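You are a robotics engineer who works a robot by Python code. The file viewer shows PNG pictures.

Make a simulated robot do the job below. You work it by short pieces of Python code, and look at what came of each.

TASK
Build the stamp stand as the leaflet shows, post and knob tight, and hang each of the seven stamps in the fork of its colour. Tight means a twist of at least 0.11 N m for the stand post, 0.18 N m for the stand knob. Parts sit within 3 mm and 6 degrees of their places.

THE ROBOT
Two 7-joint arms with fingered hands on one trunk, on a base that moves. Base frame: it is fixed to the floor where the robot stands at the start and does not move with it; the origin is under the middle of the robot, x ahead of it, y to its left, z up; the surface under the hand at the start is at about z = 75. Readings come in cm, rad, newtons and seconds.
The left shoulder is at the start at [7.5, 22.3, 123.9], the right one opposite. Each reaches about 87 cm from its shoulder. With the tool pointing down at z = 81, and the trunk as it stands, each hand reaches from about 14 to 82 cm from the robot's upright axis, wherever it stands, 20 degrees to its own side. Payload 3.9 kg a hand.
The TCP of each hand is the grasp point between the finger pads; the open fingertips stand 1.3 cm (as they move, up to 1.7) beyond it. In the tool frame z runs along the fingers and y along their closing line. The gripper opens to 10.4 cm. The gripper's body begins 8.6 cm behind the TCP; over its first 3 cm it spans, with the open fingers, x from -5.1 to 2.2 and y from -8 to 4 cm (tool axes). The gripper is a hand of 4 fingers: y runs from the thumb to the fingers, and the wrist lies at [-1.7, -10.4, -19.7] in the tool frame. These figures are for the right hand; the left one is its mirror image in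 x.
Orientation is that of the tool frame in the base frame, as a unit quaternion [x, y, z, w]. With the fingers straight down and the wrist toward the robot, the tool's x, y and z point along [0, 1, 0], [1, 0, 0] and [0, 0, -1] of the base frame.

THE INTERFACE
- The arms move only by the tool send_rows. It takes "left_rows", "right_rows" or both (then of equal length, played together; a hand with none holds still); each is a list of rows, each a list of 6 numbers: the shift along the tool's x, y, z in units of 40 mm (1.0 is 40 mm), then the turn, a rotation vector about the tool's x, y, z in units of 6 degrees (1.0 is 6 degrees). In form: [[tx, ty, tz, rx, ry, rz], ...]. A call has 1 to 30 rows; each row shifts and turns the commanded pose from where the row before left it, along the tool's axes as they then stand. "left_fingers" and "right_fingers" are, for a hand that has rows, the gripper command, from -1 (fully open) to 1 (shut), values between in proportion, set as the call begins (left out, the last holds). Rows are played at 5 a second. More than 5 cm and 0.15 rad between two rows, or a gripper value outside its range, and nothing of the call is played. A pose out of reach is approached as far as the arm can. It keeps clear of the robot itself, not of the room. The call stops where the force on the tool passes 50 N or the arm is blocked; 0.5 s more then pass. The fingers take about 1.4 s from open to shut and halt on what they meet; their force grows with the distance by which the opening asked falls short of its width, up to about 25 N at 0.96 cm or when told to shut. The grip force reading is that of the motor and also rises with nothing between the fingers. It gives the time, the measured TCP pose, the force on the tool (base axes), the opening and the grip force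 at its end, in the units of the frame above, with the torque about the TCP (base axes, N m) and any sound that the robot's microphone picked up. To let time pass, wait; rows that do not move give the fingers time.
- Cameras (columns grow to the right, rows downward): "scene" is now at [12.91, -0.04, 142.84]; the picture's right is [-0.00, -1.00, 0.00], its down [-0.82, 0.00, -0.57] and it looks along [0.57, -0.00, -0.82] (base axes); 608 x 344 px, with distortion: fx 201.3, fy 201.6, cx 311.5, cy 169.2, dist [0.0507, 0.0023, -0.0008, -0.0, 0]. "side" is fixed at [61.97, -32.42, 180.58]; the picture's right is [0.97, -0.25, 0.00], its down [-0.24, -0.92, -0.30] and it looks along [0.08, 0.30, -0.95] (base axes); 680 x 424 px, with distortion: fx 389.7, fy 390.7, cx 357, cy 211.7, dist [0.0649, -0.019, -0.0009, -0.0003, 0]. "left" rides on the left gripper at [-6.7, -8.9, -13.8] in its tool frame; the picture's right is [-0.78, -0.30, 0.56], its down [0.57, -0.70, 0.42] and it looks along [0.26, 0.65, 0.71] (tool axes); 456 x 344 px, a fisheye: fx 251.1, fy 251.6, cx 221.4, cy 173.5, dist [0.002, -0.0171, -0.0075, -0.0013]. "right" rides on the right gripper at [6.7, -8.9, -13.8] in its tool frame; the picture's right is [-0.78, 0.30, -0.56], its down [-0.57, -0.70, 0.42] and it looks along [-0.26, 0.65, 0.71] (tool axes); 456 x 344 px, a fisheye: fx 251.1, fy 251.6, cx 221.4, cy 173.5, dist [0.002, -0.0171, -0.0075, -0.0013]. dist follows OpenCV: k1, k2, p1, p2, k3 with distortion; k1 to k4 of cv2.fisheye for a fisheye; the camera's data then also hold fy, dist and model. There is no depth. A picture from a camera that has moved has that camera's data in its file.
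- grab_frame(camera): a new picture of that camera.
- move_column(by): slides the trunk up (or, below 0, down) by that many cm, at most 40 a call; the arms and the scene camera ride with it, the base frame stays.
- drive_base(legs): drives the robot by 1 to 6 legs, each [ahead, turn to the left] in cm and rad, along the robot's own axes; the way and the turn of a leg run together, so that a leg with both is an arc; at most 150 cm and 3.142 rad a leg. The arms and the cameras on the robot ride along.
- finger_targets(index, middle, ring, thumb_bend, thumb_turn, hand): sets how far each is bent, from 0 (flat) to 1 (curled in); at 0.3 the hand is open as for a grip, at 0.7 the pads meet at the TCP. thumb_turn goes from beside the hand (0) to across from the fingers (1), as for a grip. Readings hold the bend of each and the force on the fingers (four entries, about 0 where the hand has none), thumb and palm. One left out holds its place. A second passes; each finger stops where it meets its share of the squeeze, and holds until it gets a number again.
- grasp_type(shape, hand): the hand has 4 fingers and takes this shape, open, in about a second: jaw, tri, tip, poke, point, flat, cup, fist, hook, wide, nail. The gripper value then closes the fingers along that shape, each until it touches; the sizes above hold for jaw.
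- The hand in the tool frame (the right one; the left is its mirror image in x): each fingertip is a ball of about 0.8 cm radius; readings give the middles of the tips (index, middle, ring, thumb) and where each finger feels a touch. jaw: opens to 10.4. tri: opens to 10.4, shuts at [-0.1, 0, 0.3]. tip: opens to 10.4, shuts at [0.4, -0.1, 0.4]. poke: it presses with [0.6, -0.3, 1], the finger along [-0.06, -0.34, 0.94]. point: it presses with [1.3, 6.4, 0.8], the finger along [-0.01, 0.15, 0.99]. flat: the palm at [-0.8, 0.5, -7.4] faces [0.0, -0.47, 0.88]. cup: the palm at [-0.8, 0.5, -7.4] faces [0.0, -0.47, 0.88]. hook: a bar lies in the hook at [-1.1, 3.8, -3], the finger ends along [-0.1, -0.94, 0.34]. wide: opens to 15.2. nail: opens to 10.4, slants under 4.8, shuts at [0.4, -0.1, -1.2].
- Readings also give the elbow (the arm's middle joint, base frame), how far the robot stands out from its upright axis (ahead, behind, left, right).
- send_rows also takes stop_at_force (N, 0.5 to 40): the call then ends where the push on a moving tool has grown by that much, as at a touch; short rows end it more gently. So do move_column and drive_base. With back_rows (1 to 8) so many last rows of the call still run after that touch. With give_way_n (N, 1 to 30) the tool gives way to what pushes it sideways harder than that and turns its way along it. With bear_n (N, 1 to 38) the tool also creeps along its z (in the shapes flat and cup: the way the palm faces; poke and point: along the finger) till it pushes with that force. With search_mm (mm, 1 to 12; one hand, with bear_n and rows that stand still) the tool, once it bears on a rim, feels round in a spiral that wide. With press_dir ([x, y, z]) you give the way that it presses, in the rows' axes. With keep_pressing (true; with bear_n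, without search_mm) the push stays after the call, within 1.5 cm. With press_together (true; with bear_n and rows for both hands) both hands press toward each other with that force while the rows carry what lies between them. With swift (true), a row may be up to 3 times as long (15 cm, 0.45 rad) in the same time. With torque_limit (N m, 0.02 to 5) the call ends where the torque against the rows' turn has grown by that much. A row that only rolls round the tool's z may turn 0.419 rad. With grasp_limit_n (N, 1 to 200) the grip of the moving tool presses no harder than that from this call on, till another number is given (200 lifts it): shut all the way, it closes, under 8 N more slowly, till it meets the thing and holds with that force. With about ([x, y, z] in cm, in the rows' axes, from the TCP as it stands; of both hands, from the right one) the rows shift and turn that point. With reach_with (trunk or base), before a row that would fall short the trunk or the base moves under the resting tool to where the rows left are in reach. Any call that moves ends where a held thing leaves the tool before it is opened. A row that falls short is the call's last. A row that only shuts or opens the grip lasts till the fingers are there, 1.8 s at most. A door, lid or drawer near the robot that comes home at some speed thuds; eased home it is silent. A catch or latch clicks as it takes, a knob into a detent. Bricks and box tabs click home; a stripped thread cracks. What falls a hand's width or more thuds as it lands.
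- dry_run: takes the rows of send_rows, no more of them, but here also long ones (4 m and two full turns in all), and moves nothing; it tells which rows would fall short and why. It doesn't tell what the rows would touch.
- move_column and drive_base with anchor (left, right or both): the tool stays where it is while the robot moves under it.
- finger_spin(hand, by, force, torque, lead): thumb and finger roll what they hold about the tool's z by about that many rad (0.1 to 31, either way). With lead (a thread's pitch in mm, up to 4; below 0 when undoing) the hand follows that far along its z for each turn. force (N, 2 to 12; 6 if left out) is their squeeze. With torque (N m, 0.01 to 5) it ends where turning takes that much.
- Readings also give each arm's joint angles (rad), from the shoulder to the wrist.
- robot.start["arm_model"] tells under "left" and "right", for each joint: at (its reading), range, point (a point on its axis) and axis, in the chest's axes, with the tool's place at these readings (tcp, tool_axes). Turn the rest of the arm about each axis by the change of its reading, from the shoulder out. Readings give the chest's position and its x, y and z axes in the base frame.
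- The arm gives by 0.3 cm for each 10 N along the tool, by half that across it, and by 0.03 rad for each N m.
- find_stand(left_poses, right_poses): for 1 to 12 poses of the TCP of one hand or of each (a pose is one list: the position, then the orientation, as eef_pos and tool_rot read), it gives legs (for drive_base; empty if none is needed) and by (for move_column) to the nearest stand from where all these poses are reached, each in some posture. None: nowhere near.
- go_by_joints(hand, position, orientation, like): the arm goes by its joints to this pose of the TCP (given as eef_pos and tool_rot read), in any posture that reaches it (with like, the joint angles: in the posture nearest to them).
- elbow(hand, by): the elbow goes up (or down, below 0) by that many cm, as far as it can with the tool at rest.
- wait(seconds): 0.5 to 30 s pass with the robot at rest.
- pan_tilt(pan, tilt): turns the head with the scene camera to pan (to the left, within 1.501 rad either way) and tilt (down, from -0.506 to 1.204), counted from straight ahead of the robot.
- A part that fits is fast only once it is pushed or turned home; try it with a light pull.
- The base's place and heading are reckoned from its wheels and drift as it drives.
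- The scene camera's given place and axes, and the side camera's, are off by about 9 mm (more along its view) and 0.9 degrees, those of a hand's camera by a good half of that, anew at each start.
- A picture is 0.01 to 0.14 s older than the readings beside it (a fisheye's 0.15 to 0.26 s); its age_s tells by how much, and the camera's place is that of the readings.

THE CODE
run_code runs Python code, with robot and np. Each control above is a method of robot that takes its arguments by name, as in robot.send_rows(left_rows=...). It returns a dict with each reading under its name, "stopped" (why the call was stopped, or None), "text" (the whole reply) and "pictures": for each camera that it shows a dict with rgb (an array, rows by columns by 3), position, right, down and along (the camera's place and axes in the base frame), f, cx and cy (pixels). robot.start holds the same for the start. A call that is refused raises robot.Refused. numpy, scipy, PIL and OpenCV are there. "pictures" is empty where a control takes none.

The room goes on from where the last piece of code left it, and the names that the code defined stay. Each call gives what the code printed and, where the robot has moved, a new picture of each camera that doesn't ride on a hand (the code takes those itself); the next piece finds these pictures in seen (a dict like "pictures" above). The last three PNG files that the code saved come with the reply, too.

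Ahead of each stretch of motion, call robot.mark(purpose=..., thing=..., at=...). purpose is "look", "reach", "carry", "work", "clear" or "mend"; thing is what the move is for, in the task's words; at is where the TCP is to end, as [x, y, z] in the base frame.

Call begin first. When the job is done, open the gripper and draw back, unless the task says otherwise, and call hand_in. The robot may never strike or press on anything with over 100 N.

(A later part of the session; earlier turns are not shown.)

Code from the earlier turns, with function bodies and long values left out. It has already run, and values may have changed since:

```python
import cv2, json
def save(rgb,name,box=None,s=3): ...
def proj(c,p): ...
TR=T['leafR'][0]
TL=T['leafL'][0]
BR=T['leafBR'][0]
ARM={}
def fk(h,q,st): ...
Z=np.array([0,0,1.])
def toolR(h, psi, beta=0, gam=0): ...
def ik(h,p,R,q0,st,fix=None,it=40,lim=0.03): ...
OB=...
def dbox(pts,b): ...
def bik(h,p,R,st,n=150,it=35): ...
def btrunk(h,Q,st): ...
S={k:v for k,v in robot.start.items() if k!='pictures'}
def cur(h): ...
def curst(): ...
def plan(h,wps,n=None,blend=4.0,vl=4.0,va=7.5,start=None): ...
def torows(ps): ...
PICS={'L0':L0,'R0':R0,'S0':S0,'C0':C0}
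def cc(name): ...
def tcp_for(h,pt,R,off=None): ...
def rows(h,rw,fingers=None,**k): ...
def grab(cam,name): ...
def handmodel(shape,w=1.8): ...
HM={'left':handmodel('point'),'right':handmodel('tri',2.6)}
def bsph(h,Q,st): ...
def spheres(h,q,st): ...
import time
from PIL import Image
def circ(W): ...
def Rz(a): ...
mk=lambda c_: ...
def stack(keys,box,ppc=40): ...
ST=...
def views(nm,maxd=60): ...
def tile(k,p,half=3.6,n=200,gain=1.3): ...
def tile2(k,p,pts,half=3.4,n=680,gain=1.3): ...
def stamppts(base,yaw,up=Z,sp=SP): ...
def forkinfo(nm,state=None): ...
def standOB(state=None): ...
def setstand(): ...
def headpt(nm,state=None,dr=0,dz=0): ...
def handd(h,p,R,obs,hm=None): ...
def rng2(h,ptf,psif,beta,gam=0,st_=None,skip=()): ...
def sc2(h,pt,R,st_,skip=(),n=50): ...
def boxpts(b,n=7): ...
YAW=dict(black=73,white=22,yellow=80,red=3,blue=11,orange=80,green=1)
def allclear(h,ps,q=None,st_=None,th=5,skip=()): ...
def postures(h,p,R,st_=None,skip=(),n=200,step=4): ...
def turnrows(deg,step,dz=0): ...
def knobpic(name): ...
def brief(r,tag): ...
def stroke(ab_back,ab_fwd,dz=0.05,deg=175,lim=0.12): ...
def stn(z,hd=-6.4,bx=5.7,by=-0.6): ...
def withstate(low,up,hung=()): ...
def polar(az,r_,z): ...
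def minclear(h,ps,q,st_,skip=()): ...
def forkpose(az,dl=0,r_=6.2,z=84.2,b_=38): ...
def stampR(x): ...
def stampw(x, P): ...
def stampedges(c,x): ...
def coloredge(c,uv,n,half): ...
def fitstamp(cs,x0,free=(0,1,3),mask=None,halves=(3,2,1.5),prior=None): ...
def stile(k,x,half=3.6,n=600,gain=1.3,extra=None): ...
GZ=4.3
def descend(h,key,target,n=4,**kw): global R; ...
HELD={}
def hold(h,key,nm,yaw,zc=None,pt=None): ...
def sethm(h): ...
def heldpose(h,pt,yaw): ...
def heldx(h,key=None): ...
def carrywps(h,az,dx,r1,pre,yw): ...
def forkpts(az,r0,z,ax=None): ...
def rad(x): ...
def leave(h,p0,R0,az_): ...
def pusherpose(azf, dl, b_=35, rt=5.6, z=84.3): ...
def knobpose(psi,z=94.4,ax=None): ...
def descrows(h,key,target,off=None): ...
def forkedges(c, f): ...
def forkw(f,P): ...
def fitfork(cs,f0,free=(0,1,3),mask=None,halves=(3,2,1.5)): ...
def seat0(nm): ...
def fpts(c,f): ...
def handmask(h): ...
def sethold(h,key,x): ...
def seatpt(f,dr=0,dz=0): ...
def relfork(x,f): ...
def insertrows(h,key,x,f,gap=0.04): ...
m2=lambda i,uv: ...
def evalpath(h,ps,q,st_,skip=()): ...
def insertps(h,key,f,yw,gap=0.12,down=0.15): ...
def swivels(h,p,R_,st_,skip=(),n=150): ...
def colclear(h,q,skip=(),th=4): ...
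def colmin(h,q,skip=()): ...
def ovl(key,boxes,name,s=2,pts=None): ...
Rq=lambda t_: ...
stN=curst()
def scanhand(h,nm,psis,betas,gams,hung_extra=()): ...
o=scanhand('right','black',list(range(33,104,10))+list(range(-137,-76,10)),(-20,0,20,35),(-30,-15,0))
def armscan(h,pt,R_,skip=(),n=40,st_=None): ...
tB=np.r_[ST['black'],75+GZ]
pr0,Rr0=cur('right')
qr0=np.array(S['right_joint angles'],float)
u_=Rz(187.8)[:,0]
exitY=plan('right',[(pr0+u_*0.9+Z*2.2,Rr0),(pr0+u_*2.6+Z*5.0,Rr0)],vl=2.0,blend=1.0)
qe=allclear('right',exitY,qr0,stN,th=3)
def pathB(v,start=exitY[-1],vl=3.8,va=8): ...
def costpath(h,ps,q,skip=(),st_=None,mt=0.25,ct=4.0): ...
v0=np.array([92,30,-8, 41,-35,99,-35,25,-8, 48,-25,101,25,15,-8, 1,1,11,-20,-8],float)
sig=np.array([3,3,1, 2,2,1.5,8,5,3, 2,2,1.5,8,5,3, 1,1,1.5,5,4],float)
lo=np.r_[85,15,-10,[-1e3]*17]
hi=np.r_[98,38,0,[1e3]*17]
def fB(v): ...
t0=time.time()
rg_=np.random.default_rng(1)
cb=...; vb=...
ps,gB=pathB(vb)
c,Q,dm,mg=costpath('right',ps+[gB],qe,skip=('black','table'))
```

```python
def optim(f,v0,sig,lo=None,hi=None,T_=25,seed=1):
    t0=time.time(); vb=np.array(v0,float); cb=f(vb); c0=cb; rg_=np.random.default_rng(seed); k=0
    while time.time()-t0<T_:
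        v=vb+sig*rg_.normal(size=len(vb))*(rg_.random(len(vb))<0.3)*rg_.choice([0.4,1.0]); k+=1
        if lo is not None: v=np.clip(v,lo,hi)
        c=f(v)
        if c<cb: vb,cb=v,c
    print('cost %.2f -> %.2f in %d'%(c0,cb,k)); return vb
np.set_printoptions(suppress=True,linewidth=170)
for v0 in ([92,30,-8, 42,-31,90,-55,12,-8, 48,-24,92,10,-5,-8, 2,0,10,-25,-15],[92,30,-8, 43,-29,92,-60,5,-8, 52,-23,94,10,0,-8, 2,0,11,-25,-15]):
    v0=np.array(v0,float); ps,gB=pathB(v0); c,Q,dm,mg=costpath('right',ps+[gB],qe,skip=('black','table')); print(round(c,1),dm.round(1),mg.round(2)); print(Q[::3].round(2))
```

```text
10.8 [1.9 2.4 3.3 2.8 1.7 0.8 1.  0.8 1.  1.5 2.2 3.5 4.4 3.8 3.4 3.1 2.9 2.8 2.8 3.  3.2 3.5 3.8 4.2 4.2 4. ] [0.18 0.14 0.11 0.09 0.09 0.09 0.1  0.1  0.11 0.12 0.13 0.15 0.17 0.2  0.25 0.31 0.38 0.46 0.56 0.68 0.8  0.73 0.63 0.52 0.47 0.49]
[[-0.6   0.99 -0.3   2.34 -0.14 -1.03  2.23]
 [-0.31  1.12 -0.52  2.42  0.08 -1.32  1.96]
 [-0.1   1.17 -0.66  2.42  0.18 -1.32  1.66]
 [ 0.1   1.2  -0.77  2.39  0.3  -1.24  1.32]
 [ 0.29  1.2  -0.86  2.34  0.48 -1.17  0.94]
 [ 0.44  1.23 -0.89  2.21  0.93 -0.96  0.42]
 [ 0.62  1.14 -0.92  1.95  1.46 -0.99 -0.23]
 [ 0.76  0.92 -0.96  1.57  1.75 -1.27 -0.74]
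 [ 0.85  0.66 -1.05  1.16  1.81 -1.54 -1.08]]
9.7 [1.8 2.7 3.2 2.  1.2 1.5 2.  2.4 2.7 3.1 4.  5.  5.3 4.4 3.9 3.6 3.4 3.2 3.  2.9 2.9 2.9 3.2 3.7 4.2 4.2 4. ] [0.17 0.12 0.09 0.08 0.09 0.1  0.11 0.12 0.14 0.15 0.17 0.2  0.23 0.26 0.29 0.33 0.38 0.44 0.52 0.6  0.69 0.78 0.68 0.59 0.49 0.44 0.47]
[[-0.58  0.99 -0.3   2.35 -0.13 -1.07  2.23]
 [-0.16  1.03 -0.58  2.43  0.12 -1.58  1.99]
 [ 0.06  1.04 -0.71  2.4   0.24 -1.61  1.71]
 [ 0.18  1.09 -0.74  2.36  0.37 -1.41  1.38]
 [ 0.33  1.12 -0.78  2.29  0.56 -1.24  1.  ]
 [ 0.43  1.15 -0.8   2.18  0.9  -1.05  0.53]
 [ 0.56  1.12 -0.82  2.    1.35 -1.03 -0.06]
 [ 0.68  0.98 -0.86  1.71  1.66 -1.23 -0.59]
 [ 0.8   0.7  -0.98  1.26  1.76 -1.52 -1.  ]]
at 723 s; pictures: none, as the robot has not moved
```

```python
def fB(v):
    ps,g=pathB(v,vl=4.5,va=10); return costpath('right',ps+[g],qe,skip=('black','table'),mt=0.15)[0]
va_=optim(fB,[92,30,-8, 43,-29,92,-60,5,-8, 52,-23,94,10,0,-8, 2,0,11,-25,-15],sig,lo,hi,T_=30)
print(va_.round(1)); ps,gB=pathB(va_); c,Q,dm,mg=costpath('right',ps+[gB],qe,skip=('black','table')); print(dm.round(1),mg.round(2)); allclear('right',ps+[gB],qe,stN,th=5)
vb_=optim(fB,[92,30,-8, 46,-50,96,-45,20,-8, 62,-38,101,20,10,-8, 4,0,15,-25,-15],sig,lo,hi,T_=30)
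print(vb_.round(1)); ps,gB=pathB(vb_); c,Q,dm,mg=costpath('right',ps+[gB],qe,skip=('black','table')); print(dm.round(1),mg.round(2)); allclear('right',ps+[gB],qe,stN,th=5)
```

```text
cost 7.00 -> 1.43 in 648
[ 89.1  36.9 -10.   29.7 -26.8  81.6 -67.3   7.2   3.8  51.4 -20.8  91.3   5.4  13.4  -0.1   0.2  -0.2  10.7 -45.3  -8. ]
[ 3.3  4.7  6.   8.4 11.  11.7 10.8  9.7  8.4  7.   5.4  4.   3.8  4.   3.9  4.1  4.4  4.5  4.5  4.5  4.1  4.   4.3  4.8  4.3  4.1  4.2  4.2] [0.18 0.17 0.17 0.19 0.23 0.25 0.24 0.21 0.18 0.17 0.16 0.17 0.19 0.22 0.26 0.31 0.36 0.43 0.54 0.66 0.79 0.84 0.73 0.62 0.52 0.43 0.38 0.39]
right rows 28 err 0.0 margin (0.16, 4) q [ 0.93  0.44 -1.12  0.74  1.84 -1.61 -1.18] elb [ 35. -32. 113.] {'black': (0.4, 'hand17', 27), 'fork_black': (3.3, 'hand17', 0), 'table': (3.6, 'hand13', 27), 'fork_orange': (3.8, 'hand13', 12), 'leaflet': (3.9, 'hand19', 14), 'fork_green': (4.1, 'hand19', 25), 'top': (4.3, 'hand2', 20), 'head_yellow': (4.6, 'hand17', 0), 'block_green': (4.6, 'hand18', 27), 'head_green': (4.7, 'hand19', 24)}
cost 49.75 -> 1.09 in 530
[ 89.2  32.4 -10.   29.6 -48.6  88.6 -95.7  22.9   0.7  62.8 -48.   99.3  15.8   4.2   0.7   5.3   2.2  12.2 -14.5  16.4]
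[ 3.7  7.6 11.2 13.6 14.9 14.4 12.5 10.7  8.9  7.4  6.2  5.5  5.1  5.5  6.6  8.4  9.7 11.1 11.4 10.1  8.1  6.3  5.2  4.3  4.6  6.1  8.1  6.6  5.8  5.6  5.1  4.2  4. ] [0.18 0.16 0.16 0.16 0.16 0.17 0.18 0.2  0.22 0.26 0.29 0.34 0.4  0.45 0.5  0.55 0.64 0.76 0.88 0.96 1.01 0.9  0.79 0.68 0.57 0.47 0.36 0.25 0.22 0.3  0.4  0.46 0.48]
right rows 33 err 0.0 margin (0.16, 4) q [ 0.87  0.55 -1.1   0.96  1.8  -1.53 -1.12] elb [ 33. -35. 113.] {'black': (0.4, 'hand17', 32), 'fork_black': (3.7, 'hand17', 0), 'table': (4.0, 'hand13', 32), 'fork_green': (4.0, 'hand18', 32), 'fork_white': (4.3, 'hand19', 23), 'block_green': (4.5, 'hand18', 32), 'fork_orange': (4.5, 'hand0', 32), 'top': (4.7, 'hand0', 32), 'leaflet': (4.9, 'hand6', 31), 'head_green': (4.9, 'hand18', 31)}
at 723 s; pictures: none, as the robot has not moved
```

```python
def plen(ps): return sum(np.linalg.norm(b[0]-a[0]) for a,b in zip(ps[:-1],ps[1:]))
exitY=plan('right',[(pr0+u_*0.7+Z*1.6,Rr0),(pr0+u_*3.0+Z*3.4,Rr0)],vl=2.0,blend=1.0)
qe=allclear('right',exitY,qr0,stN,th=3)
def fB(v):
    ps,g=pathB(v,start=exitY[-1],vl=4.5,va=10); return costpath('right',ps+[g],qe,skip=('black','table'),mt=0.14,ct=3.3)[0]+0.05*plen(ps)
lo2=lo.copy(); lo2[3]=37; lo2[5]=86; hi2=hi.copy(); hi2[1]=33
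va_=optim(fB,[89,32,-9, 39,-28,87,-62,10,0, 51.4,-21,91.3,5,10,0, 0.2,0,10.7,-45,-8],sig,lo2,hi2,T_=40)
print(va_.round(1)); ps,gB=pathB(va_,start=exitY[-1]); c,Q,dm,mg=costpath('right',ps+[gB],qe,skip=('black','table')); print(dm.round(1),mg.round(2),plen(ps)); allclear('right',ps+[gB],qe,stN,th=5)
for p_,R_ in ps[::2]: print(p_.round(1),round(np.degrees(np.arctan2(R_[1,1],R_[0,1]))),R_[:,2].round(2))
```

```text
right rows 4 err 0.0 margin (0.24, 4) q [-0.63  0.93 -0.29  2.27 -0.21 -0.95  2.29] elb [ -5. -44. 113.] {'head_yellow': (1.4, 'hand19', 0), 'fork_black': (2.1, 'hand16', 1), 'fork_yellow': (2.5, 'hand11', 0)}
cost 3.85 -> 2.21 in 700
[ 88.5  24.5  -9.8  39.5 -26.8  87.3 -62.8  12.3   5.2  47.  -22.   86.9  17.    5.7  -2.8  -2.8  -0.5   7.3 -69.9 -18.1]
[3.2 3.4 5.2 5.1 5.1 4.8 4.7 4.8 3.9 3.5 3.4 3.5 3.9 3.4 3.5 3.9 3.7 3.6 3.4 3.4 3.7 3.8 3.9 4.  4.  3.4] [0.22 0.19 0.19 0.21 0.21 0.2  0.19 0.18 0.18 0.19 0.2  0.21 0.23 0.26 0.3  0.36 0.42 0.49 0.57 0.67 0.77 0.88 0.82 0.71 0.66 0.68] 27.3041259888784
right rows 26 err 0.0 margin (0.18, 4) q [ 0.87  0.71 -1.2   1.22  1.84 -1.33 -1.08] elb [ 32. -39. 115.] {'black': (0.3, 'hand17', 25), 'fork_black': (3.2, 'hand16', 0), 'leaflet': (3.4, 'hand6', 13), 'head_yellow': (3.4, 'hand17', 0), 'fork_orange': (3.4, 'hand0', 25), 'fork_green': (3.7, 'hand18', 25), 'top': (4.2, 'wrist', 19), 'head_green': (4.3, 'hand18', 22), 'block_green': (4.4, 'hand18', 25), 'table': (4.6, 'hand17', 25), 'fork_yellow': (4.6, 'hand17', 1), 'arm_orange': (4.7, 'hand0', 25)}
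[ 42.2 -39.   88.6] -72 [ 0.52  0.28 -0.81]
[ 41.  -33.8  88.1] -69 [ 0.4   0.18 -0.9 ]
[ 39.9 -27.7  87.4] -63 [ 0.25  0.05 -0.97]
[ 40.9 -25.9  87.2] -48 [ 0.18  0.06 -0.98]
[ 42.3 -25.   87.2] -33 [ 0.13  0.09 -0.99]
[ 43.8 -24.   87.1] -17 [ 0.06  0.11 -0.99]
[ 45.2 -23.1  87. ] -1 [-0.    0.11 -0.99]
[ 46.8 -22.4  86.9] 13 [-0.08  0.09 -0.99]
[ 48.6 -23.1  86.5] 25 [-0.21  0.05 -0.98]
[ 49.3 -23.1  85.6] 41 [-0.29  0.02 -0.96]
[ 49.9 -22.9  84.7] 57 [-0.34 -0.02 -0.94]
[ 50.6 -22.8  83.8] 73 [-0.39 -0.08 -0.92]
[ 51.2 -22.7  83. ] 89 [-0.41 -0.14 -0.9 ]
at 723 s; pictures: none, as the robot has not moved
```

```python
psB=ps; RB_=gB[1]; pB_=gB[0]; qB_=Q[-1].copy()
def vhold(h,nm,p_,R_,yaw,pt):
    HELD[h]=dict(nm=nm,p=R_.T@(pt-p_),R=R_.T@Rz(yaw)); sethm(h)
vhold('right','black',pB_,RB_,73,tB); OBb=OB.pop('black')
fK=seat0('black'); ywK=fK[3]-90-180   # -37.2
preK=heldpose('right',seatpt(fK,4.2,2.5),ywK); inK=heldpose('right',seatpt(fK,0.1,0),ywK); print(preK[0].round(1),inK[0].round(1))
def pathK(v,start=None,vl=3.6,va=8,pre_=None):
    start=(pB_,RB_) if start is None else start; pre_=preK if pre_ is None else pre_
    w=[(start[0]+[0,0.2,3],start[1]),(np.array(v[0:3]),toolR('right',v[3],v[4],v[5])),(np.array(v[6:9]),toolR('right',v[9],v[10],v[11])),(pre_[0]+np.array(v[12:15]),Rz(v[15])@pre_[1]),pre_]
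    return plan('right',w,vl=vl,va=va,start=start,blend=3)
def fK_(v):
    ps=pathK(v,vl=4.5,va=10); return costpath('right',ps,qB_,skip=('table','fork_black','arm_black'),mt=0.18,ct=3.3)[0]+0.05*plen(ps)
vk=optim(fK_,[54,-23,96,75,15,-5, 56,-40,103,30,15,-5, 0,-3,4,15],np.array([2,2,2,8,5,3, 2,2,2,8,5,3, 1,1,1,5.]),T_=35); print(vk.round(1))
psK=pathK(vk); c,Q,dm,mg=costpath('right',psK,qB_,skip=('table',)); print(dm.round(1),mg.round(2),plen(psK)); qK=allclear('right',psK+[inK],qB_,stN,th=5)
for p_,R_ in psK[::2]: print(p_.round(1),round(np.degrees(np.arctan2(R_[1,1],R_[0,1]))),R_[:,2].round(2))
OB['black']=OBb; HELD.pop('right'); HM['right']=handmodel('tip',1.8)
```

```text
[ 45.8 -44.6  95.6] [ 48.3 -41.4  93.1]
cost 5.58 -> 3.80 in 566
[ 56.7 -28.8  96.7  53.   10.2   1.   57.4 -39.4 103.1  26.5  14.3  -8.3   1.5  -3.9   1.9   8.5]
[4.  4.  4.  3.6 4.4 5.1 4.9 3.6 3.4 3.8 3.3 3.2 3.6 2.9 3.1 2.2 1.3] [0.67 0.72 0.8  0.88 0.8  0.73 0.68 0.69 0.72 0.74 0.71 0.66 0.62 0.59 0.55 0.41 0.33] 48.435660153437475
right rows 18 err 0.0 margin (0.33, 4) q [ 0.36  1.83 -1.07  2.15  1.02 -0.23  1.28] elb [ 10. -52. 133.] {'fork_black': (-0.2, 'hand20', 17), 'arm_black': (0.5, 'hand20', 17), 'table': (1.4, 'hand23', 0), 'top': (1.5, 'hand20', 17), 'post': (1.9, 'hand24', 17), 'head_yellow': (2.6, 'hand23', 17), 'head_red': (2.6, 'hand22', 17), 'arm_white': (2.9, 'hand20', 17), 'arm_orange': (2.9, 'hand20', 17), 'fork_green': (3.6, 'hand23', 3), 'fork_white': (3.6, 'hand17', 17), 'fork_yellow': (4.1, 'hand23', 17), 'fork_red': (4.1, 'hand22', 17), 'fork_orange': (4.1, 'hand18', 3), 'head_green': (4.2, 'hand23', 3), 'leaflet': (4.3, 'hand6', 1), 'arm_yellow': (4.3, 'hand23', 17), 'arm_red': (4.3, 'hand22', 17), 'block_green': (4.7, 'hand23', 2)}
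[ 51.3 -22.7  79.4] 93 [-0.41 -0.16 -0.9 ]
[ 52.  -23.3  84.2] 87 [-0.39 -0.11 -0.91]
[ 54.  -25.6  89.5] 72 [-0.3   0.   -0.95]
[ 56.  -28.   94.9] 58 [-0.18  0.1  -0.98]
[ 56.9 -32.9  99.1] 43 [-0.17  0.13 -0.98]
[ 57.  -38.8 102.3] 29 [-0.23  0.16 -0.96]
[ 53.7 -42.7 101. ] 15 [-0.2   0.27 -0.94]
[ 49.7 -46.3  98.8] 0 [-0.13  0.38 -0.91]
[ 46.4 -46.1  96.4] -14 [-0.03  0.44 -0.9 ]
at 723 s; pictures: none, as the robot has not moved
```

```python
HM0=handmodel('tip',1.8)
def joint_(v,ret=False,vl=4.6,va=10.5):
    HM['right']=HM0; OB['black']=OBb
    ps,g=pathB(v[:20],start=exitY[-1],vl=vl,va=va); c1,Q1,dm1,mg1=costpath('right',ps+[g],qe,skip=('black','table'),mt=0.14,ct=3.2)
    vhold('right','black',g[0],g[1],73,tB); OB.pop('black')
    pre_=heldpose('right',seatpt(fK,4.2,2.5),ywK); in_=heldpose('right',seatpt(fK,0.1,0),ywK)
    pk=pathK(v[20:],start=g,vl=vl,va=va,pre_=pre_); c2,Q2,dm2,mg2=costpath('right',pk,Q1[-1],skip=('table','fork_black','arm_black'),mt=0.18,ct=3.2)
    qi,_=ik('right',*in_,Q2[-1],stN); HM['right']=HM0; OB['black']=OBb; HELD.pop('right')
    hd_=handd('right',*in_,{k:OB[k] for k in('top','post')})[0]
    c=c1+c2+0.05*(plen(ps)+plen(pk))+6*max(0.5+qi[5],0)+2*max(1.8-hd_,0)
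    return (c,ps,g,pk,in_,Q1,dm1,Q2,dm2,qi,hd_) if ret else c
sg2=np.r_[sig,[2,2,2,8,5,3, 2,2,2,8,5,3, 1,1,1,5.]]; lo3=np.r_[lo2,[-1e3]*16]; lo3[0]=75; lo3[1]=0; hi3=np.r_[hi2,[1e3]*16]; hi3[0]=100
vj=optim(joint_,np.r_[va_,vk],sg2,lo3,hi3,T_=90); print(vj.round(1))
c,psB,gB,psK,inK,Q1,dm1,Q2,dm2,qi,hd_=joint_(vj,True,3.7,8); print(dm1.round(1),dm2.round(1),qi.round(2),hd_,Q1[-1].round(2),Q2[:,5].round(2),plen(psB),plen(psK))
```

```text
cost 7.64 -> 5.21 in 933
[ 83.1  13.6 -10.   40.4 -26.   87.  -64.6  10.5  11.9  47.5 -22.5  87.9  -3.1  -8.7  -6.3  -2.5  -0.7   5.8 -86.5 -17.1  57.2 -28.5  95.1  49.    5.4   4.9  60.9 -39.5
 102.9  24.3  -0.2 -12.2   3.6  -1.8  -0.    6.3]
[3.1 3.2 4.6 4.7 5.1 5.  4.9 4.9 4.  3.7 3.6 3.8 3.4 3.5 4.  4.  3.9 3.8 3.8 3.5 3.3 3.3 3.5 3.4 3.3 3.2 3.2] [3.7 3.7 3.6 3.4 4.2 4.6 4.8 3.3 3.4 5.2 5.3 4.3 3.4 3.6 4.4 5.1 5.3 5.5] [ 0.05  1.74 -0.67  2.2   0.8  -0.59  1.46] 2.4 [ 0.67  0.83 -1.02  1.52  1.58 -1.19 -0.93] [-1.2  -1.17 -1.1  -1.03 -0.95 -0.86 -0.85 -0.9  -0.99 -1.08 -1.07 -0.99 -0.89 -0.78 -0.66 -0.54 -0.42 -0.36] 26.588184588571682 49.195502004493825
at 723 s; pictures: none, as the robot has not moved
```

```python
print(np.round(TL,1),np.round(TR,1),np.round(BR,1))
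ctrL=OB['leaflet'][0]; nL_=OB['leaflet'][2][:,2]; cand=[]
for k,c in PICS.items():
    try:
        c_=cc(k); v=np.array(c_['position'])-(ctrL+np.array([2,-12,0])); dist=np.linalg.norm(v); uv=proj(c_,np.array([ctrL+np.array([2,-12,0])]))[0]; hh,ww=c_['rgb'].shape[:2]
        if (-v)@np.array(c_['along'])>0 and 10<uv[0]<ww-10 and 10<uv[1]<hh-10: cand.append((round(c_['f']/dist*abs(v@nL_)/dist,1),k,round(dist),round(float(v@nL_))))
    except Exception as e: pass
print(sorted(cand,reverse=True)[:14])
```

```text
[ 48.8  25.9 102.4] [ 54.6 -15.3 101.9] [ 39.1 -17.7  78.3]
[]
at 723 s; pictures: none, as the robot has not moved
```

```python
exL=(np.array(TR)-np.array(TL)); Wl=np.linalg.norm(exL); exL/=Wl; eyL=np.array(BR)-np.array(TR); Hl=np.linalg.norm(eyL); eyL/=Hl; nL_=np.cross(eyL,exL)
def lview(c,a0,a1,b0,b1,ppc=40):
    A_,B_=np.meshgrid(np.arange(a0,a1,1/ppc),np.arange(b0,b1,1/ppc)); P_=np.array(TL)+A_[...,None]*exL+B_[...,None]*eyL
    uv=proj(c,P_.reshape(-1,3)).reshape(*A_.shape,2).astype(np.float32); return cv2.remap(c['rgb'],uv[...,0],uv[...,1],cv2.INTER_LANCZOS4)
tp_=np.array(TL)+exL*32+eyL*16; cand=[]
for k in PICS:
    c_=cc(k); v=np.array(c_['position'])-tp_; dist=np.linalg.norm(v); hh,ww=c_['rgb'].shape[:2]
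    if (-v)@np.array(c_['along'])<=0: continue
    uv=np.array(proj(c_,np.array([tp_]))).reshape(-1)
    if 10<uv[0]<ww-10 and 10<uv[1]<hh-10: cand.append((round(float((v@nL_)/dist**2*100),2),k,round(dist)))
print(nL_.round(2),sorted(cand,reverse=True)[:12],sorted(cand)[:5])
```

```text
[-0.82 -0.12  0.55] [(2.57, 'R0', 31), (2.17, 'R1', 35), (2.08, 'L128', 29), (2.06, 'L139', 28), (2.01, 'L117', 29), (1.53, 'R111', 33), (1.52, 'R93', 36), (1.51, 'R94', 35), (1.46, 'R135', 34), (1.41, 'R126', 34), (1.39, 'C33', 62), (1.38, 'C66', 62)] [(-1.8, 'L20', 28), (-1.43, 'L19', 27), (-1.27, 'L21', 37), (-1.14, 'L100', 45), (-1.13, 'L99', 45)]
at 723 s; pictures: none, as the robot has not moved
```

```python
Image.fromarray(lview(cc('R0'),0,Wl,8,Hl,30)).save('a.png'); Image.fromarray(lview(cc('R0'),20,Wl,9,Hl,55)).save('b.png')
```

```text
at 723 s; pictures: a.png, b.png
```

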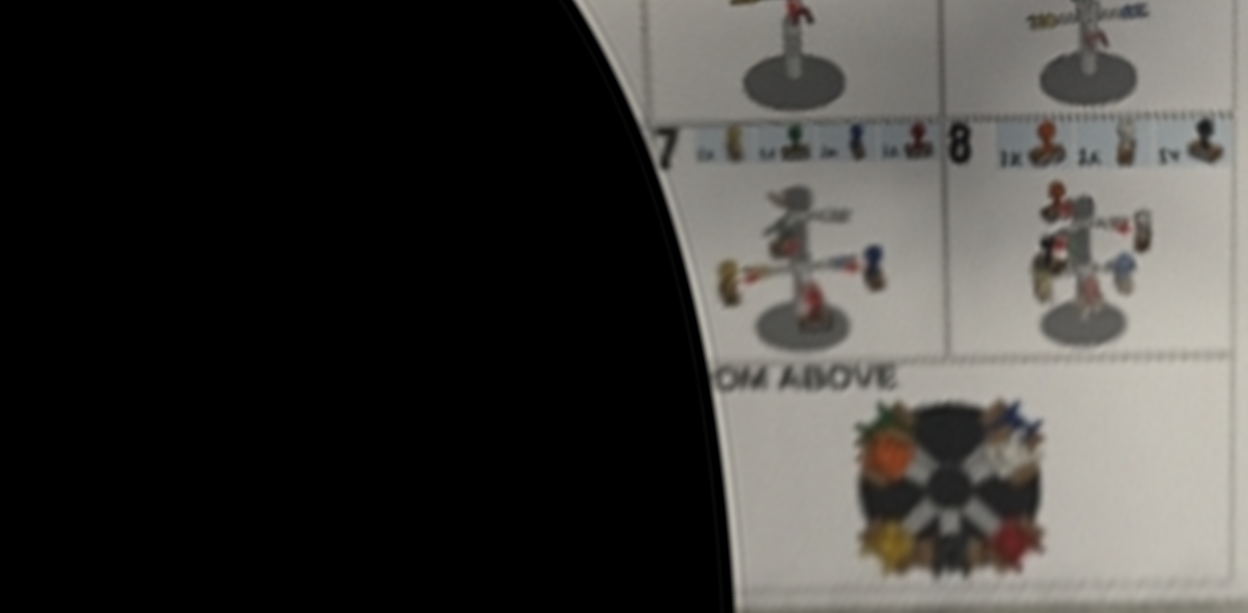

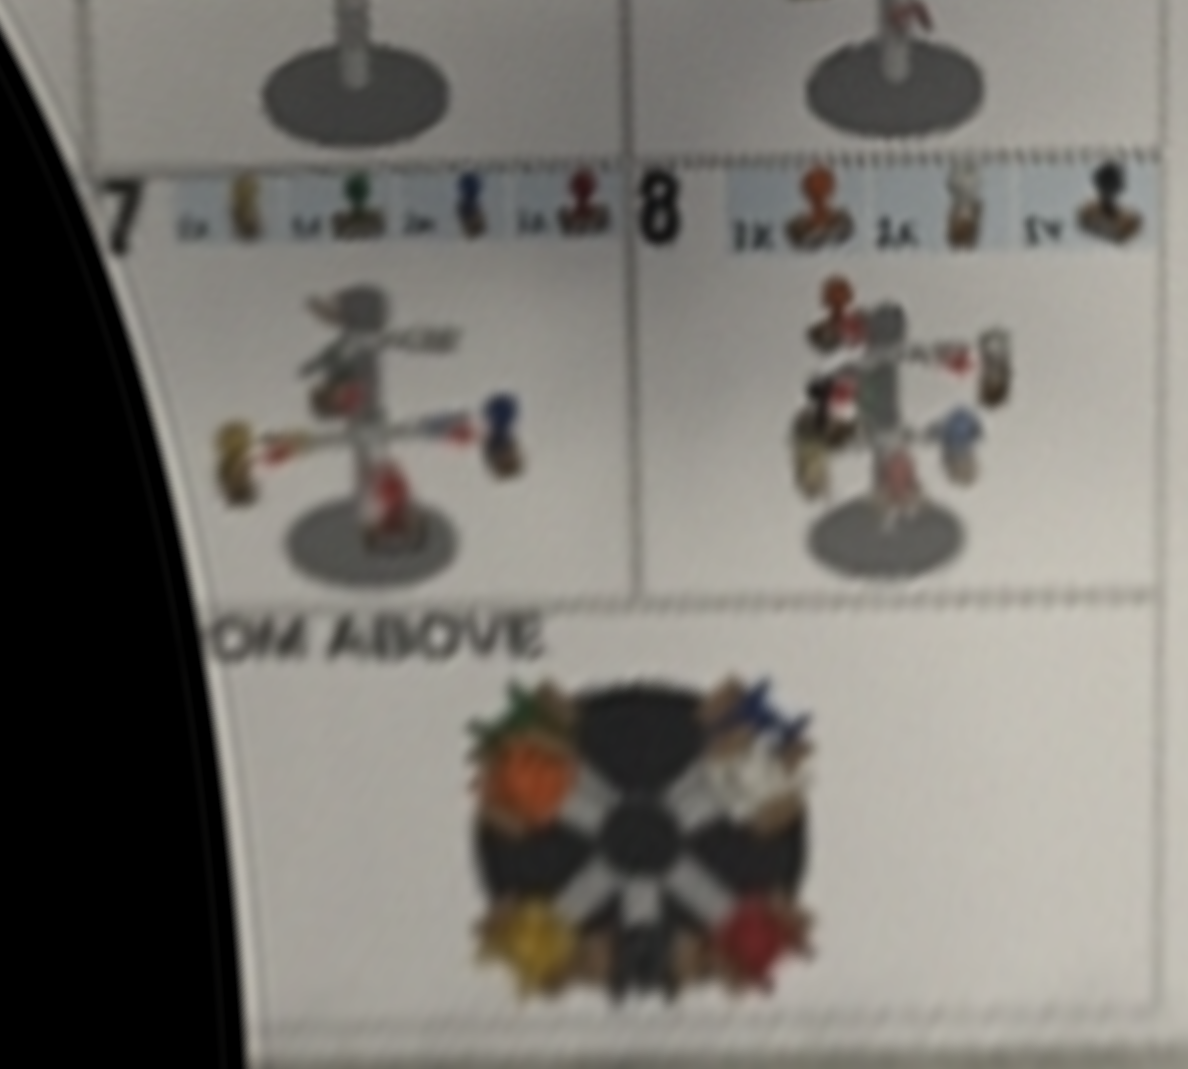

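```python
v=vj[:20]; RB_=toolR('right',*v[:3]); pB_=tcp_for('right',tB,RB_)
w1=(np.array(v[3:6]),toolR('right',*v[6:9]))
pr0,Rr0=cur('right')
ex_=plan('right',[(pr0+u_*0.7+Z*1.6,Rr0),(pr0+u_*3.0+Z*3.4,Rr0)],vl=2.0,blend=1.0)
psA=ex_+plan('right',[w1],vl=3.5,va=8,start=ex_[-1])[1:]
qA=allclear('right',psA,None,curst(),th=4)
rw=torows(psA); d=robot.dry_run(right_rows=rw); print(d['text'][:60])
if 'every row is in reach' in d['text']:
    robot.mark(purpose='reach',thing='black stamp',at=[float(a) for a in pB_.round(1)])
    rows('right',rw); grab('right','R154'); save(PICS['R154']['rgb'],'b.png',s=2)
    xy_,e,n=fitstamp([cc('R154')],np.r_[headpt('yellow',dr=0.1)[:2],85.2,97.8,0,0],free=(0,1,3),mask=handmask('right')); print(xy_.round(2),e,n,rad(xy_))
    stile('R154',xy_,half=4.5,n=700).save('a.png')
```

```text
right rows 9 err 0.0 margin (0.21, 4) q [-0.19  0.65 -0.92  2.17 -0.62 -1.76  2.03] elb [  5. -38. 103.] {'head_yellow': (1.4, 'hand19', 0), 'fork_black': (2.1, 'hand16', 1), 'fork_yellow': (2.5, 'hand11', 0), 'arm_yellow': (3.4, 'hand17', 0), 'head_red': (3.9, 'hand17', 0)}
every row is in reach
right fingertips at the last pose, as 
t 725.5 stopped None
right [ 40.42 -25.91  87.22] psi -66.9 z [ 0.25  -0.115 -0.962] F [0.1, 0.1, -0.1] T [-0.03, 0.03, 0.01] w 3.17 gf 0.1 ff [0.0, 0.0, 0.0, 0.0, 0.0, 0.0]
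   q [-0.201  0.623 -0.911  2.173 -0.646 -1.758  2.   ] elb [4.36, -38.18, 102.92] (5.8, 'fork_orange', 'hand16') chest z 127.46
   right joints allow a turn about the tool's z of : [0.873, -2.269]
   tips [[0.91, 2.42, 0.5], [-1.12, -0.45, -4.58], [-3.02, -0.65, -5.4], [-0.02, -2.69, 0.36]]
Traceback (most recent call last):
  File "code324", line 11, in <module>
    xy_,e,n=fitstamp([cc('R154')],np.r_[headpt('yellow',dr=0.1)[:2],85.2,97.8,0,0],free=(0,1,3),mask=handmask('right')); print(xy_.round(2),e,n,rad(xy_))
            ~~~~~~~~^^^^^^^^^^^^^^^^^^^^^^^^^^^^^^^^^^^^^^^^^^^^^^^^^^^^^^^^^^^^^^^^^^^^^^^^^^^^^^^^^^^^^^^^^^^^^^^^^^^
  File "code231", line 51, in fitstamp
    s_=least_squares(f,x[free],loss='soft_l1',f_scale=0.4); x[free]=s_.x
  File "code231", line 48, in f
    x_=x.copy(); x_[free]=y; o=[w*np.sum((proj(c,stampw(x_,P))-q)*n,1) for c,P,n,q,w in dat]
                                          ~~~~^^^^^^^^^^^^^^^^
  File "code2", line 24, in proj
    return o if len(o)>1 else o[0]
                              ~^^^
IndexError: index 0 is out of bounds for axis 0 with size 0
at 726 s; pictures: scene, side, b.png
```

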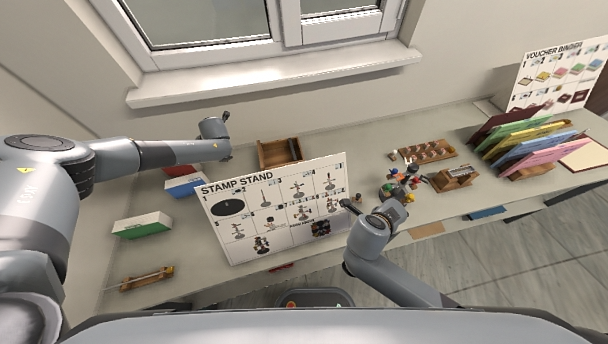

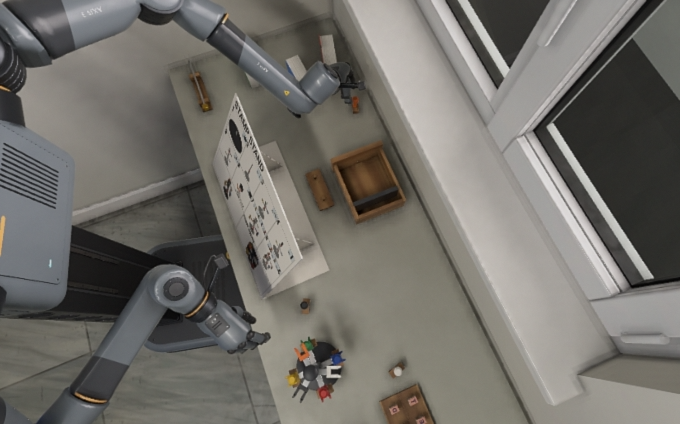

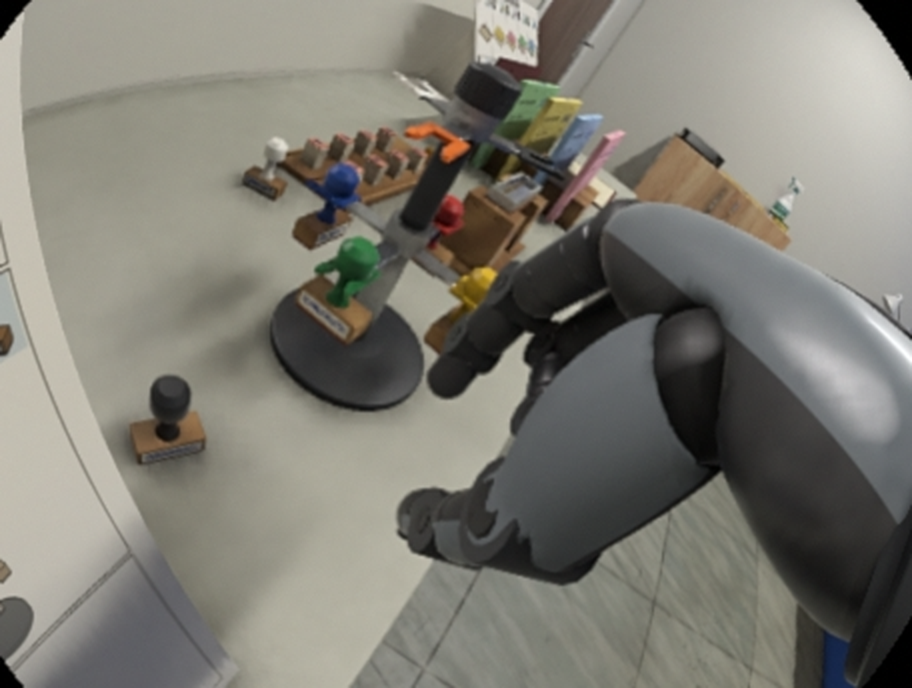

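```python
xk_,e,n=fitstamp([cc('R154')],np.r_[ST['black'],75+GZ,73,0,0],free=(0,1,3)); print(xk_.round(2),e,n)
xg_,e,n=fitstamp([cc('R154')],np.r_[headpt('green',dr=0.1)[:2],85.2,8,0,0],free=(0,1,3)); print(xg_.round(2),e,n,rad(xg_))
ims=[stile('R154',xk_),stile('R154',xg_)]; o=Image.new('RGB',(1200,600)); [o.paste(im,(600*i,0)) for i,im in enumerate(ims)]; o.save('a.png')
ovl('R154',['leaflet','top','fork_orange'],'b.png')
tB=np.r_[xk_[:2],75+GZ]; pB_=tcp_for('right',tB,RB_)
w=[(np.array(v[9:12]),toolR('right',*v[12:15])),(pB_+np.array(v[15:18]),toolR('right',v[0]+v[18],v[1]+v[19],v[2])),(pB_+[0,0,3.3],RB_)]
psB=plan('right',w,vl=3.5,va=8); qB_=allclear('right',psB+[(pB_,RB_)],None,curst(),th=5)
```

```text
[ 50.87 -22.72  79.3   72.68   0.     0.  ] 0.2660899448453511 159
[ 50.21 -32.27  85.2   10.08   0.     0.  ] 0.24636417578106148 157 (np.float64(5.182558082031503), np.float64(97.93990761031161))
right rows 23 err 0.0 margin (0.26, 4) q [ 0.66  0.81 -0.99  1.51  1.56 -1.2  -0.92] elb [ 27. -43. 112.] {'black': (0.4, 'hand17', 22), 'leaflet': (3.2, 'hand6', 21), 'fork_green': (3.3, 'hand18', 22), 'fork_orange': (3.4, 'hand2', 16), 'top': (3.7, 'wrist', 22), 'head_green': (4.2, 'hand18', 22), 'block_green': (4.4, 'hand18', 22), 'table': (4.6, 'hand17', 22)}
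at 726 s; pictures: a.png, b.png
```

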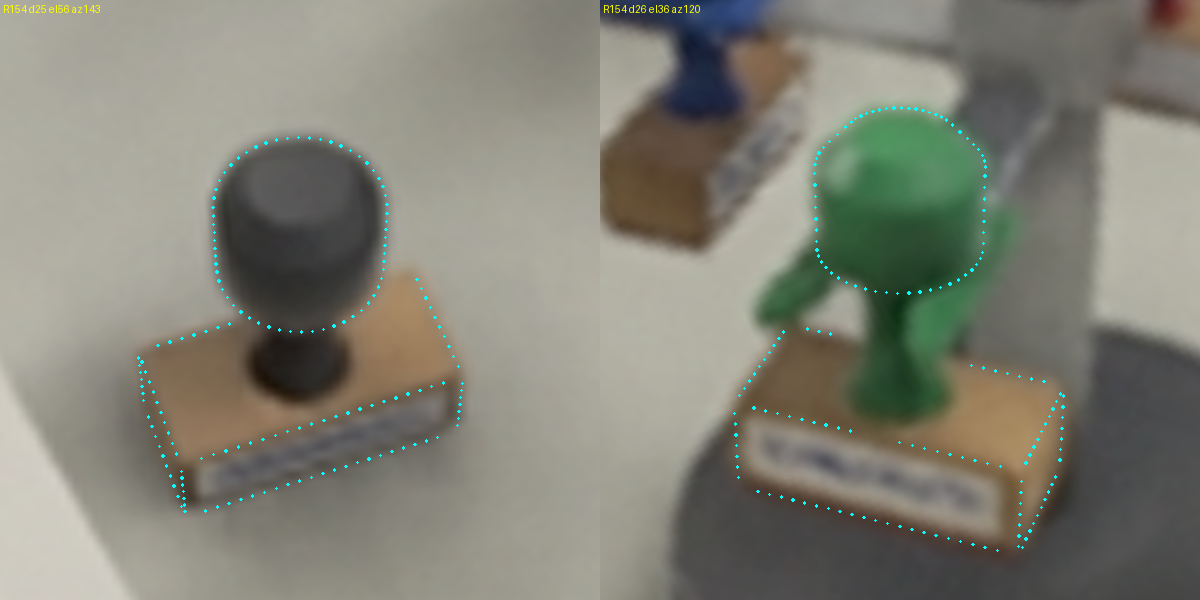

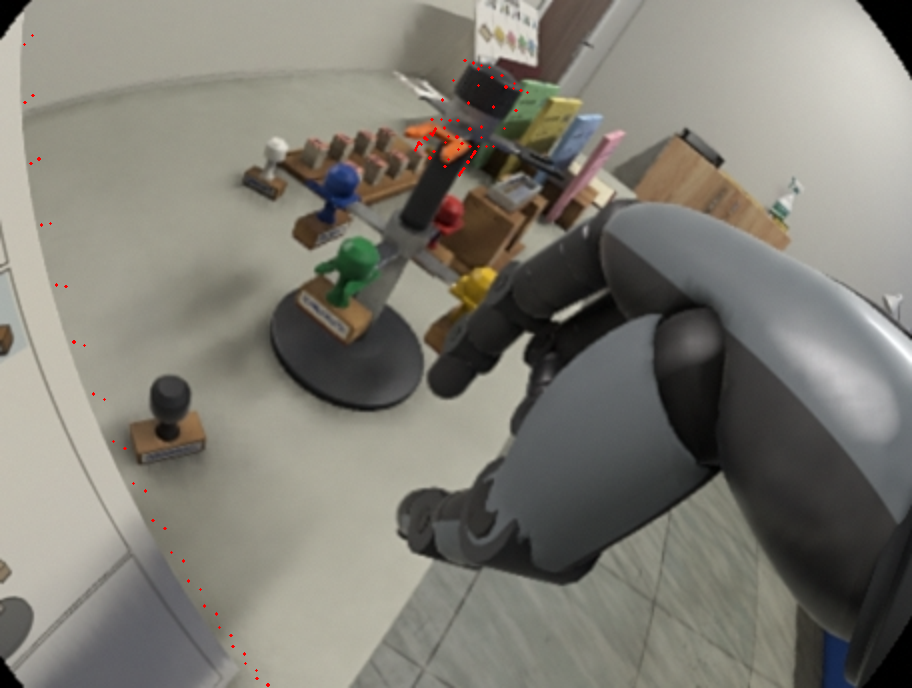

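```python
rw=torows(psB); d=robot.dry_run(right_rows=rw); print(d['text'][:60])
if 'every row is in reach' in d['text']:
    rows('right',rw); grab('right','R155'); save(PICS['R155']['rgb'],'b.png',s=2)
    xk2_,e,n=fitstamp([cc('R155')],xk_,free=(0,1,3),mask=handmask('right')); print(xk2_.round(2),e,n)
    stile('R155',xk2_).save('a.png')
```

```text
every row is in reach
right fingertips at the last pose, as 
t 730.4 stopped None
right [ 51.43 -22.47  82.73] psi 85.4 z [-0.253 -0.142 -0.957] F [0.3, 0.3, 0.3] T [0.0, -0.04, 0.0] w 3.17 gf 0.1 ff [0.0, 0.0, 0.1, 0.1, 0.1, 0.0]
   q [ 0.66   0.867 -0.955  1.606  1.576 -1.243 -0.866] elb [26.23, -44.33, 113.51] (2.9, 'black', 'hand17') chest z 127.45
   right joints allow a turn about the tool's z of : [2.618, -2.443]
   tips [[0.91, 2.42, 0.5], [-1.12, -0.45, -4.58], [-3.02, -0.65, -5.4], [-0.02, -2.69, 0.36]]
[ 50.81 -22.71  79.3   72.4    0.     0.  ] 0.19344181254907927 95
at 730 s; pictures: scene, side, b.png, a.png
```

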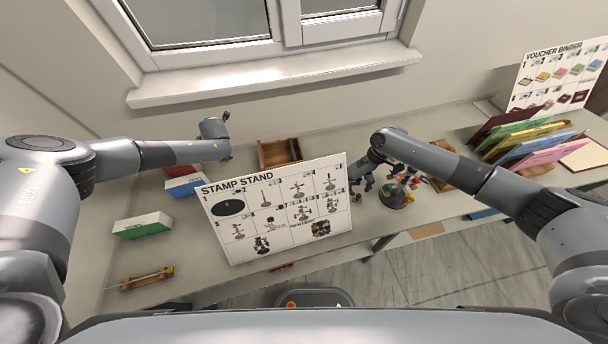

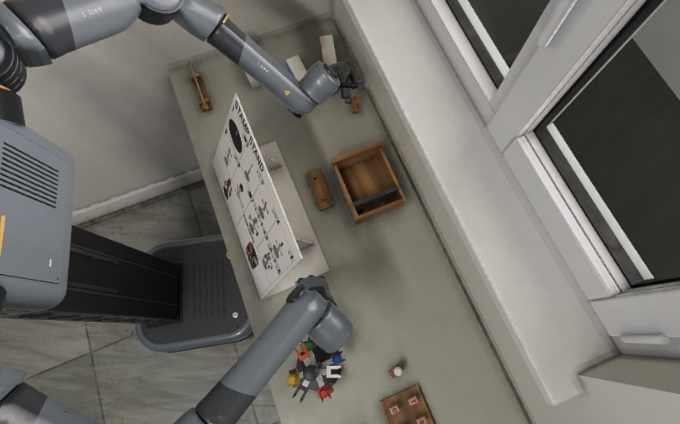

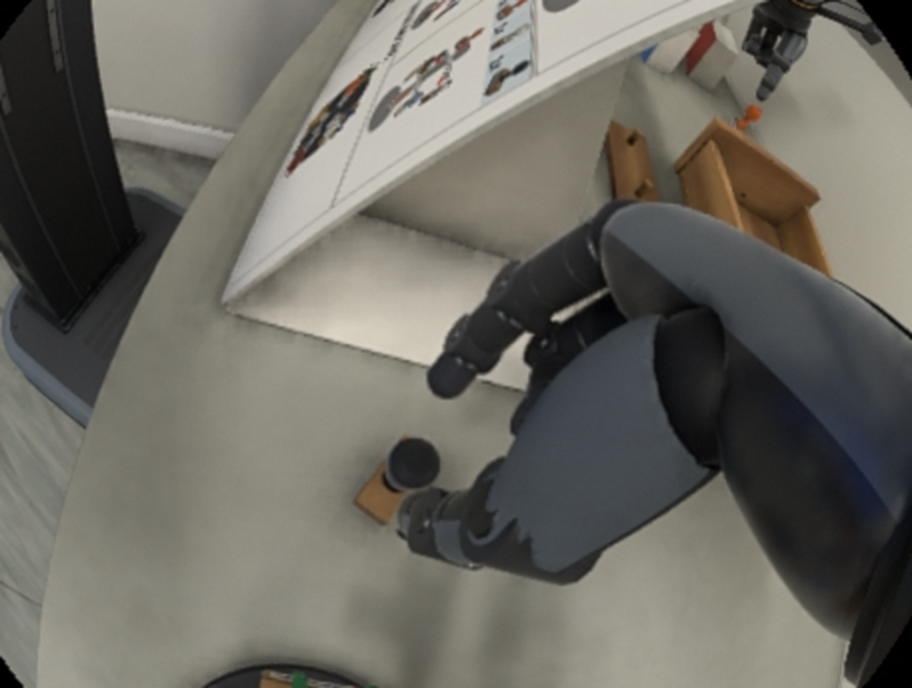

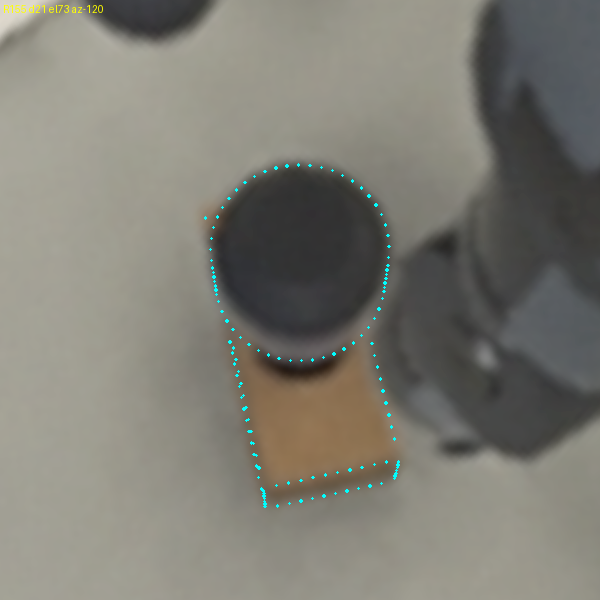

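```python
offR=np.array([0.42,-0.2,0.38])
rows('right',descrows('right','R155',np.r_[xk2_[:2],75+GZ],offR)); grab('right','R156')
x,e,n=fitstamp([cc('R156')],xk2_,free=(0,1),mask=handmask('right')); print(x.round(2),e,n)
pm,Rm=PICS['R156']['tool']; hit=Rm.T@(x[:3]-pm); print('head in tool',hit.round(2)); stile('R156',x).save('a.png')
```

```text
dv [-0.08 -0.05 -3.21]
t 731.7 stopped None
right [ 51.29 -22.85  79.5 ] psi 85.4 z [-0.253 -0.142 -0.957] F [0.4, -1.4, -0.9] T [0.0, 0.02, 0.01] w 3.17 gf 0.0 ff [0.1, 0.0, 0.0, 0.0, 0.0, 0.1]
   q [ 0.642  0.813 -0.976  1.513  1.555 -1.211 -0.927] elb [26.52, -43.07, 112.3] (0.2, 'black', 'hand17') chest z 127.45
   right joints allow a turn about the tool's z of : [2.793, -2.269]
   tips [[0.91, 2.42, 0.5], [-1.12, -0.45, -4.58], [-3.02, -0.65, -5.4], [-0.02, -2.69, 0.36]]
[ 50.85 -22.81  79.3   72.4    0.     0.  ] 0.23396869841311266 88
head in tool [0.46 0.02 0.3 ]
at 732 s; pictures: scene, side, a.png
```

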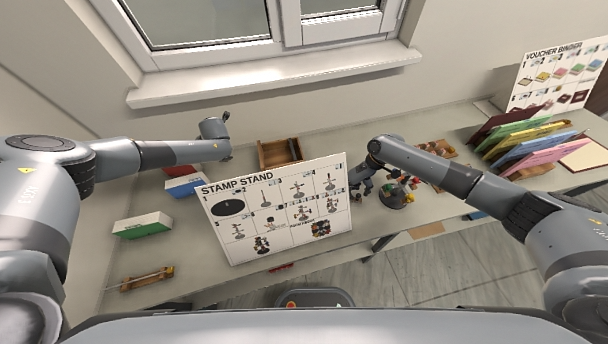

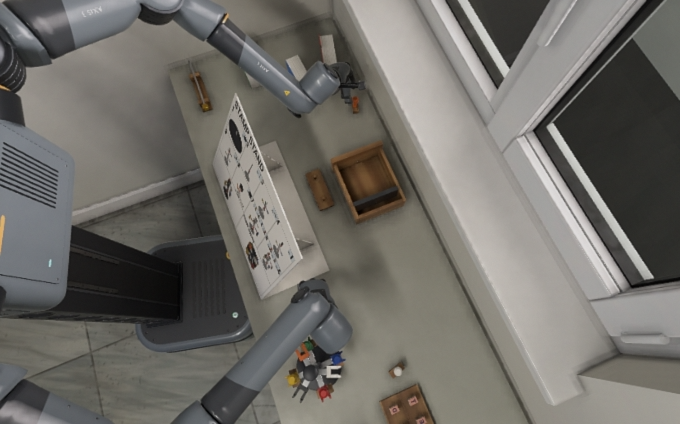

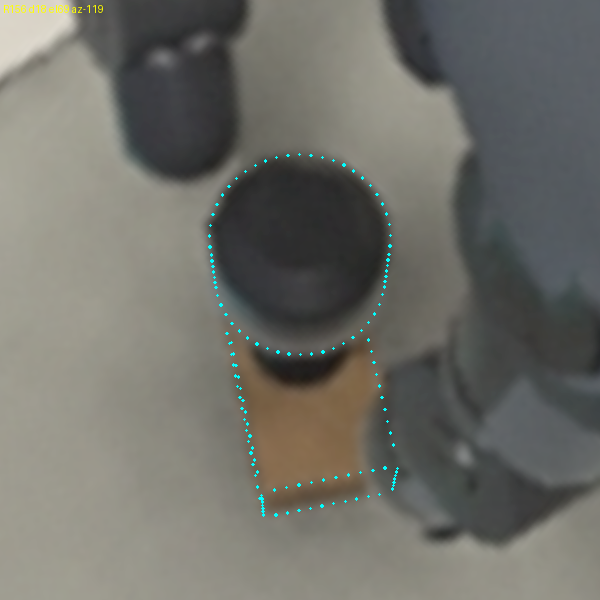

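```python
rows('right',[[0.02/4,0.18/4,-0.04/4,0,0,0]]+[[0]*6]*3,fingers=1,grasp_limit_n=7)
grab('right','R157')
x,e,n=fitstamp([cc('R157')],x,free=(0,1,3),mask=handmask('right')); print(x.round(2),e,n)
hold('right','R157','black',72.5); print('head in tool',(PICS['R157']['tool'][1].T@(x[:3]-PICS['R157']['tool'][0])).round(2))
stile('R157',x).save('a.png')
OB.pop('black',None)
preK=heldpose('right',seatpt(fK,4.2,2.5),ywK); inK=heldpose('right',seatpt(fK,0.1,0),ywK)
psK=pathK(vj[20:],start=cur('right'),vl=3.3,va=7.5,pre_=preK); c,Q,dm,mg=costpath('right',psK,np.array(S['right_joint angles']),skip=('table',),st_=curst()); print(dm.round(1),Q[:,5].round(2)); qK=allclear('right',psK,None,curst(),th=4)
for p_,R_ in psK[::2]: print(p_.round(1),round(np.degrees(np.arctan2(R_[1,1],R_[0,1]))),R_[:,2].round(2))
```

```text
t 733.0 stopped None
right [ 51.28 -22.62  79.5 ] psi 85.4 z [-0.253 -0.142 -0.957] F [-0.3, -0.5, 0.3] T [0.0, -0.01, -0.01] w 1.39 gf 6.8 ff [6.7, 0.0, 0.1, 0.0, 6.9, 0.0]
   q [ 0.644  0.812 -0.977  1.515  1.553 -1.211 -0.922] elb [26.7, -42.74, 112.1] (0.4, 'black', 'hand17') chest z 127.45
   left_mean force : [-0.02, -0.09, -0.05]
   right_mean force : [-0.22, -0.16, 0.34]
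   right_touch : [[0.57, 0.74, 0.46], None, None, [0.15, -1.26, 0.22]]
   right joints allow a turn about the tool's z of : [2.967, -2.269]
   tips [[0.8, 1.19, 0.4], [-1.19, -0.4, -4.88], [-3.06, -0.68, -5.68], [-0.2, -1.77, 0.3]]
[ 50.78 -22.96  79.3   73.14   0.     0.  ] 0.23475579250242207 79
held [ 0.31 -0.3   0.31] world [ 50.92 -22.89  79.3 ]
head in tool [ 0.44 -0.38  0.35]
[3.7 3.6 3.7 3.4 4.1 4.5 4.8 3.9 2.8 4.3 5.5 5.1 4.1 3.4 3.3 2.  1.  1.  1.2] [-1.23 -1.2  -1.14 -1.07 -1.   -0.92 -0.88 -0.91 -0.98 -1.07 -1.12 -1.08 -1.   -0.9  -0.79 -0.68 -0.56 -0.42 -0.35]
right rows 19 err 0.0 margin (0.29, 4) q [-0.11  2.   -0.58  2.22  0.87 -0.35  1.52] elb [ 10. -51. 138.] {'fork_black': (1.0, 'hand23', 16), 'table': (1.3, 'hand23', 0), 'fork_white': (2.8, 'hand23', 8), 'arm_black': (3.3, 'hand23', 15), 'top': (3.4, 'hand23', 13), 'fork_orange': (3.4, 'hand18', 3), 'leaflet': (3.6, 'hand6', 1), 'fork_green': (3.7, 'hand18', 0)}
[ 51.3 -22.6  79.5] 85 [-0.25 -0.14 -0.96]
[ 52.  -23.2  83.8] 81 [-0.23 -0.1  -0.97]
[ 54.1 -25.4  88.6] 67 [-0.16  0.01 -0.99]
[ 56.4 -27.7  93.3] 54 [-0.06  0.1  -0.99]
[ 58.3 -31.7  97.4] 42 [-0.06  0.06 -1.  ]
[ 60.  -36.9 101. ] 30 [-0.14 -0.05 -0.99]
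[ 59.1 -40.6 101.7] 18 [-0.19 -0.03 -0.98]
[ 55.5 -42.8  99.4] 4 [-0.17  0.1  -0.98]
[ 51.9 -45.   97.1] -9 [-0.13  0.21 -0.97]
[ 47.5 -45.3  95.7] -22 [-0.06  0.28 -0.96]
at 733 s; pictures: scene, side, a.png
```

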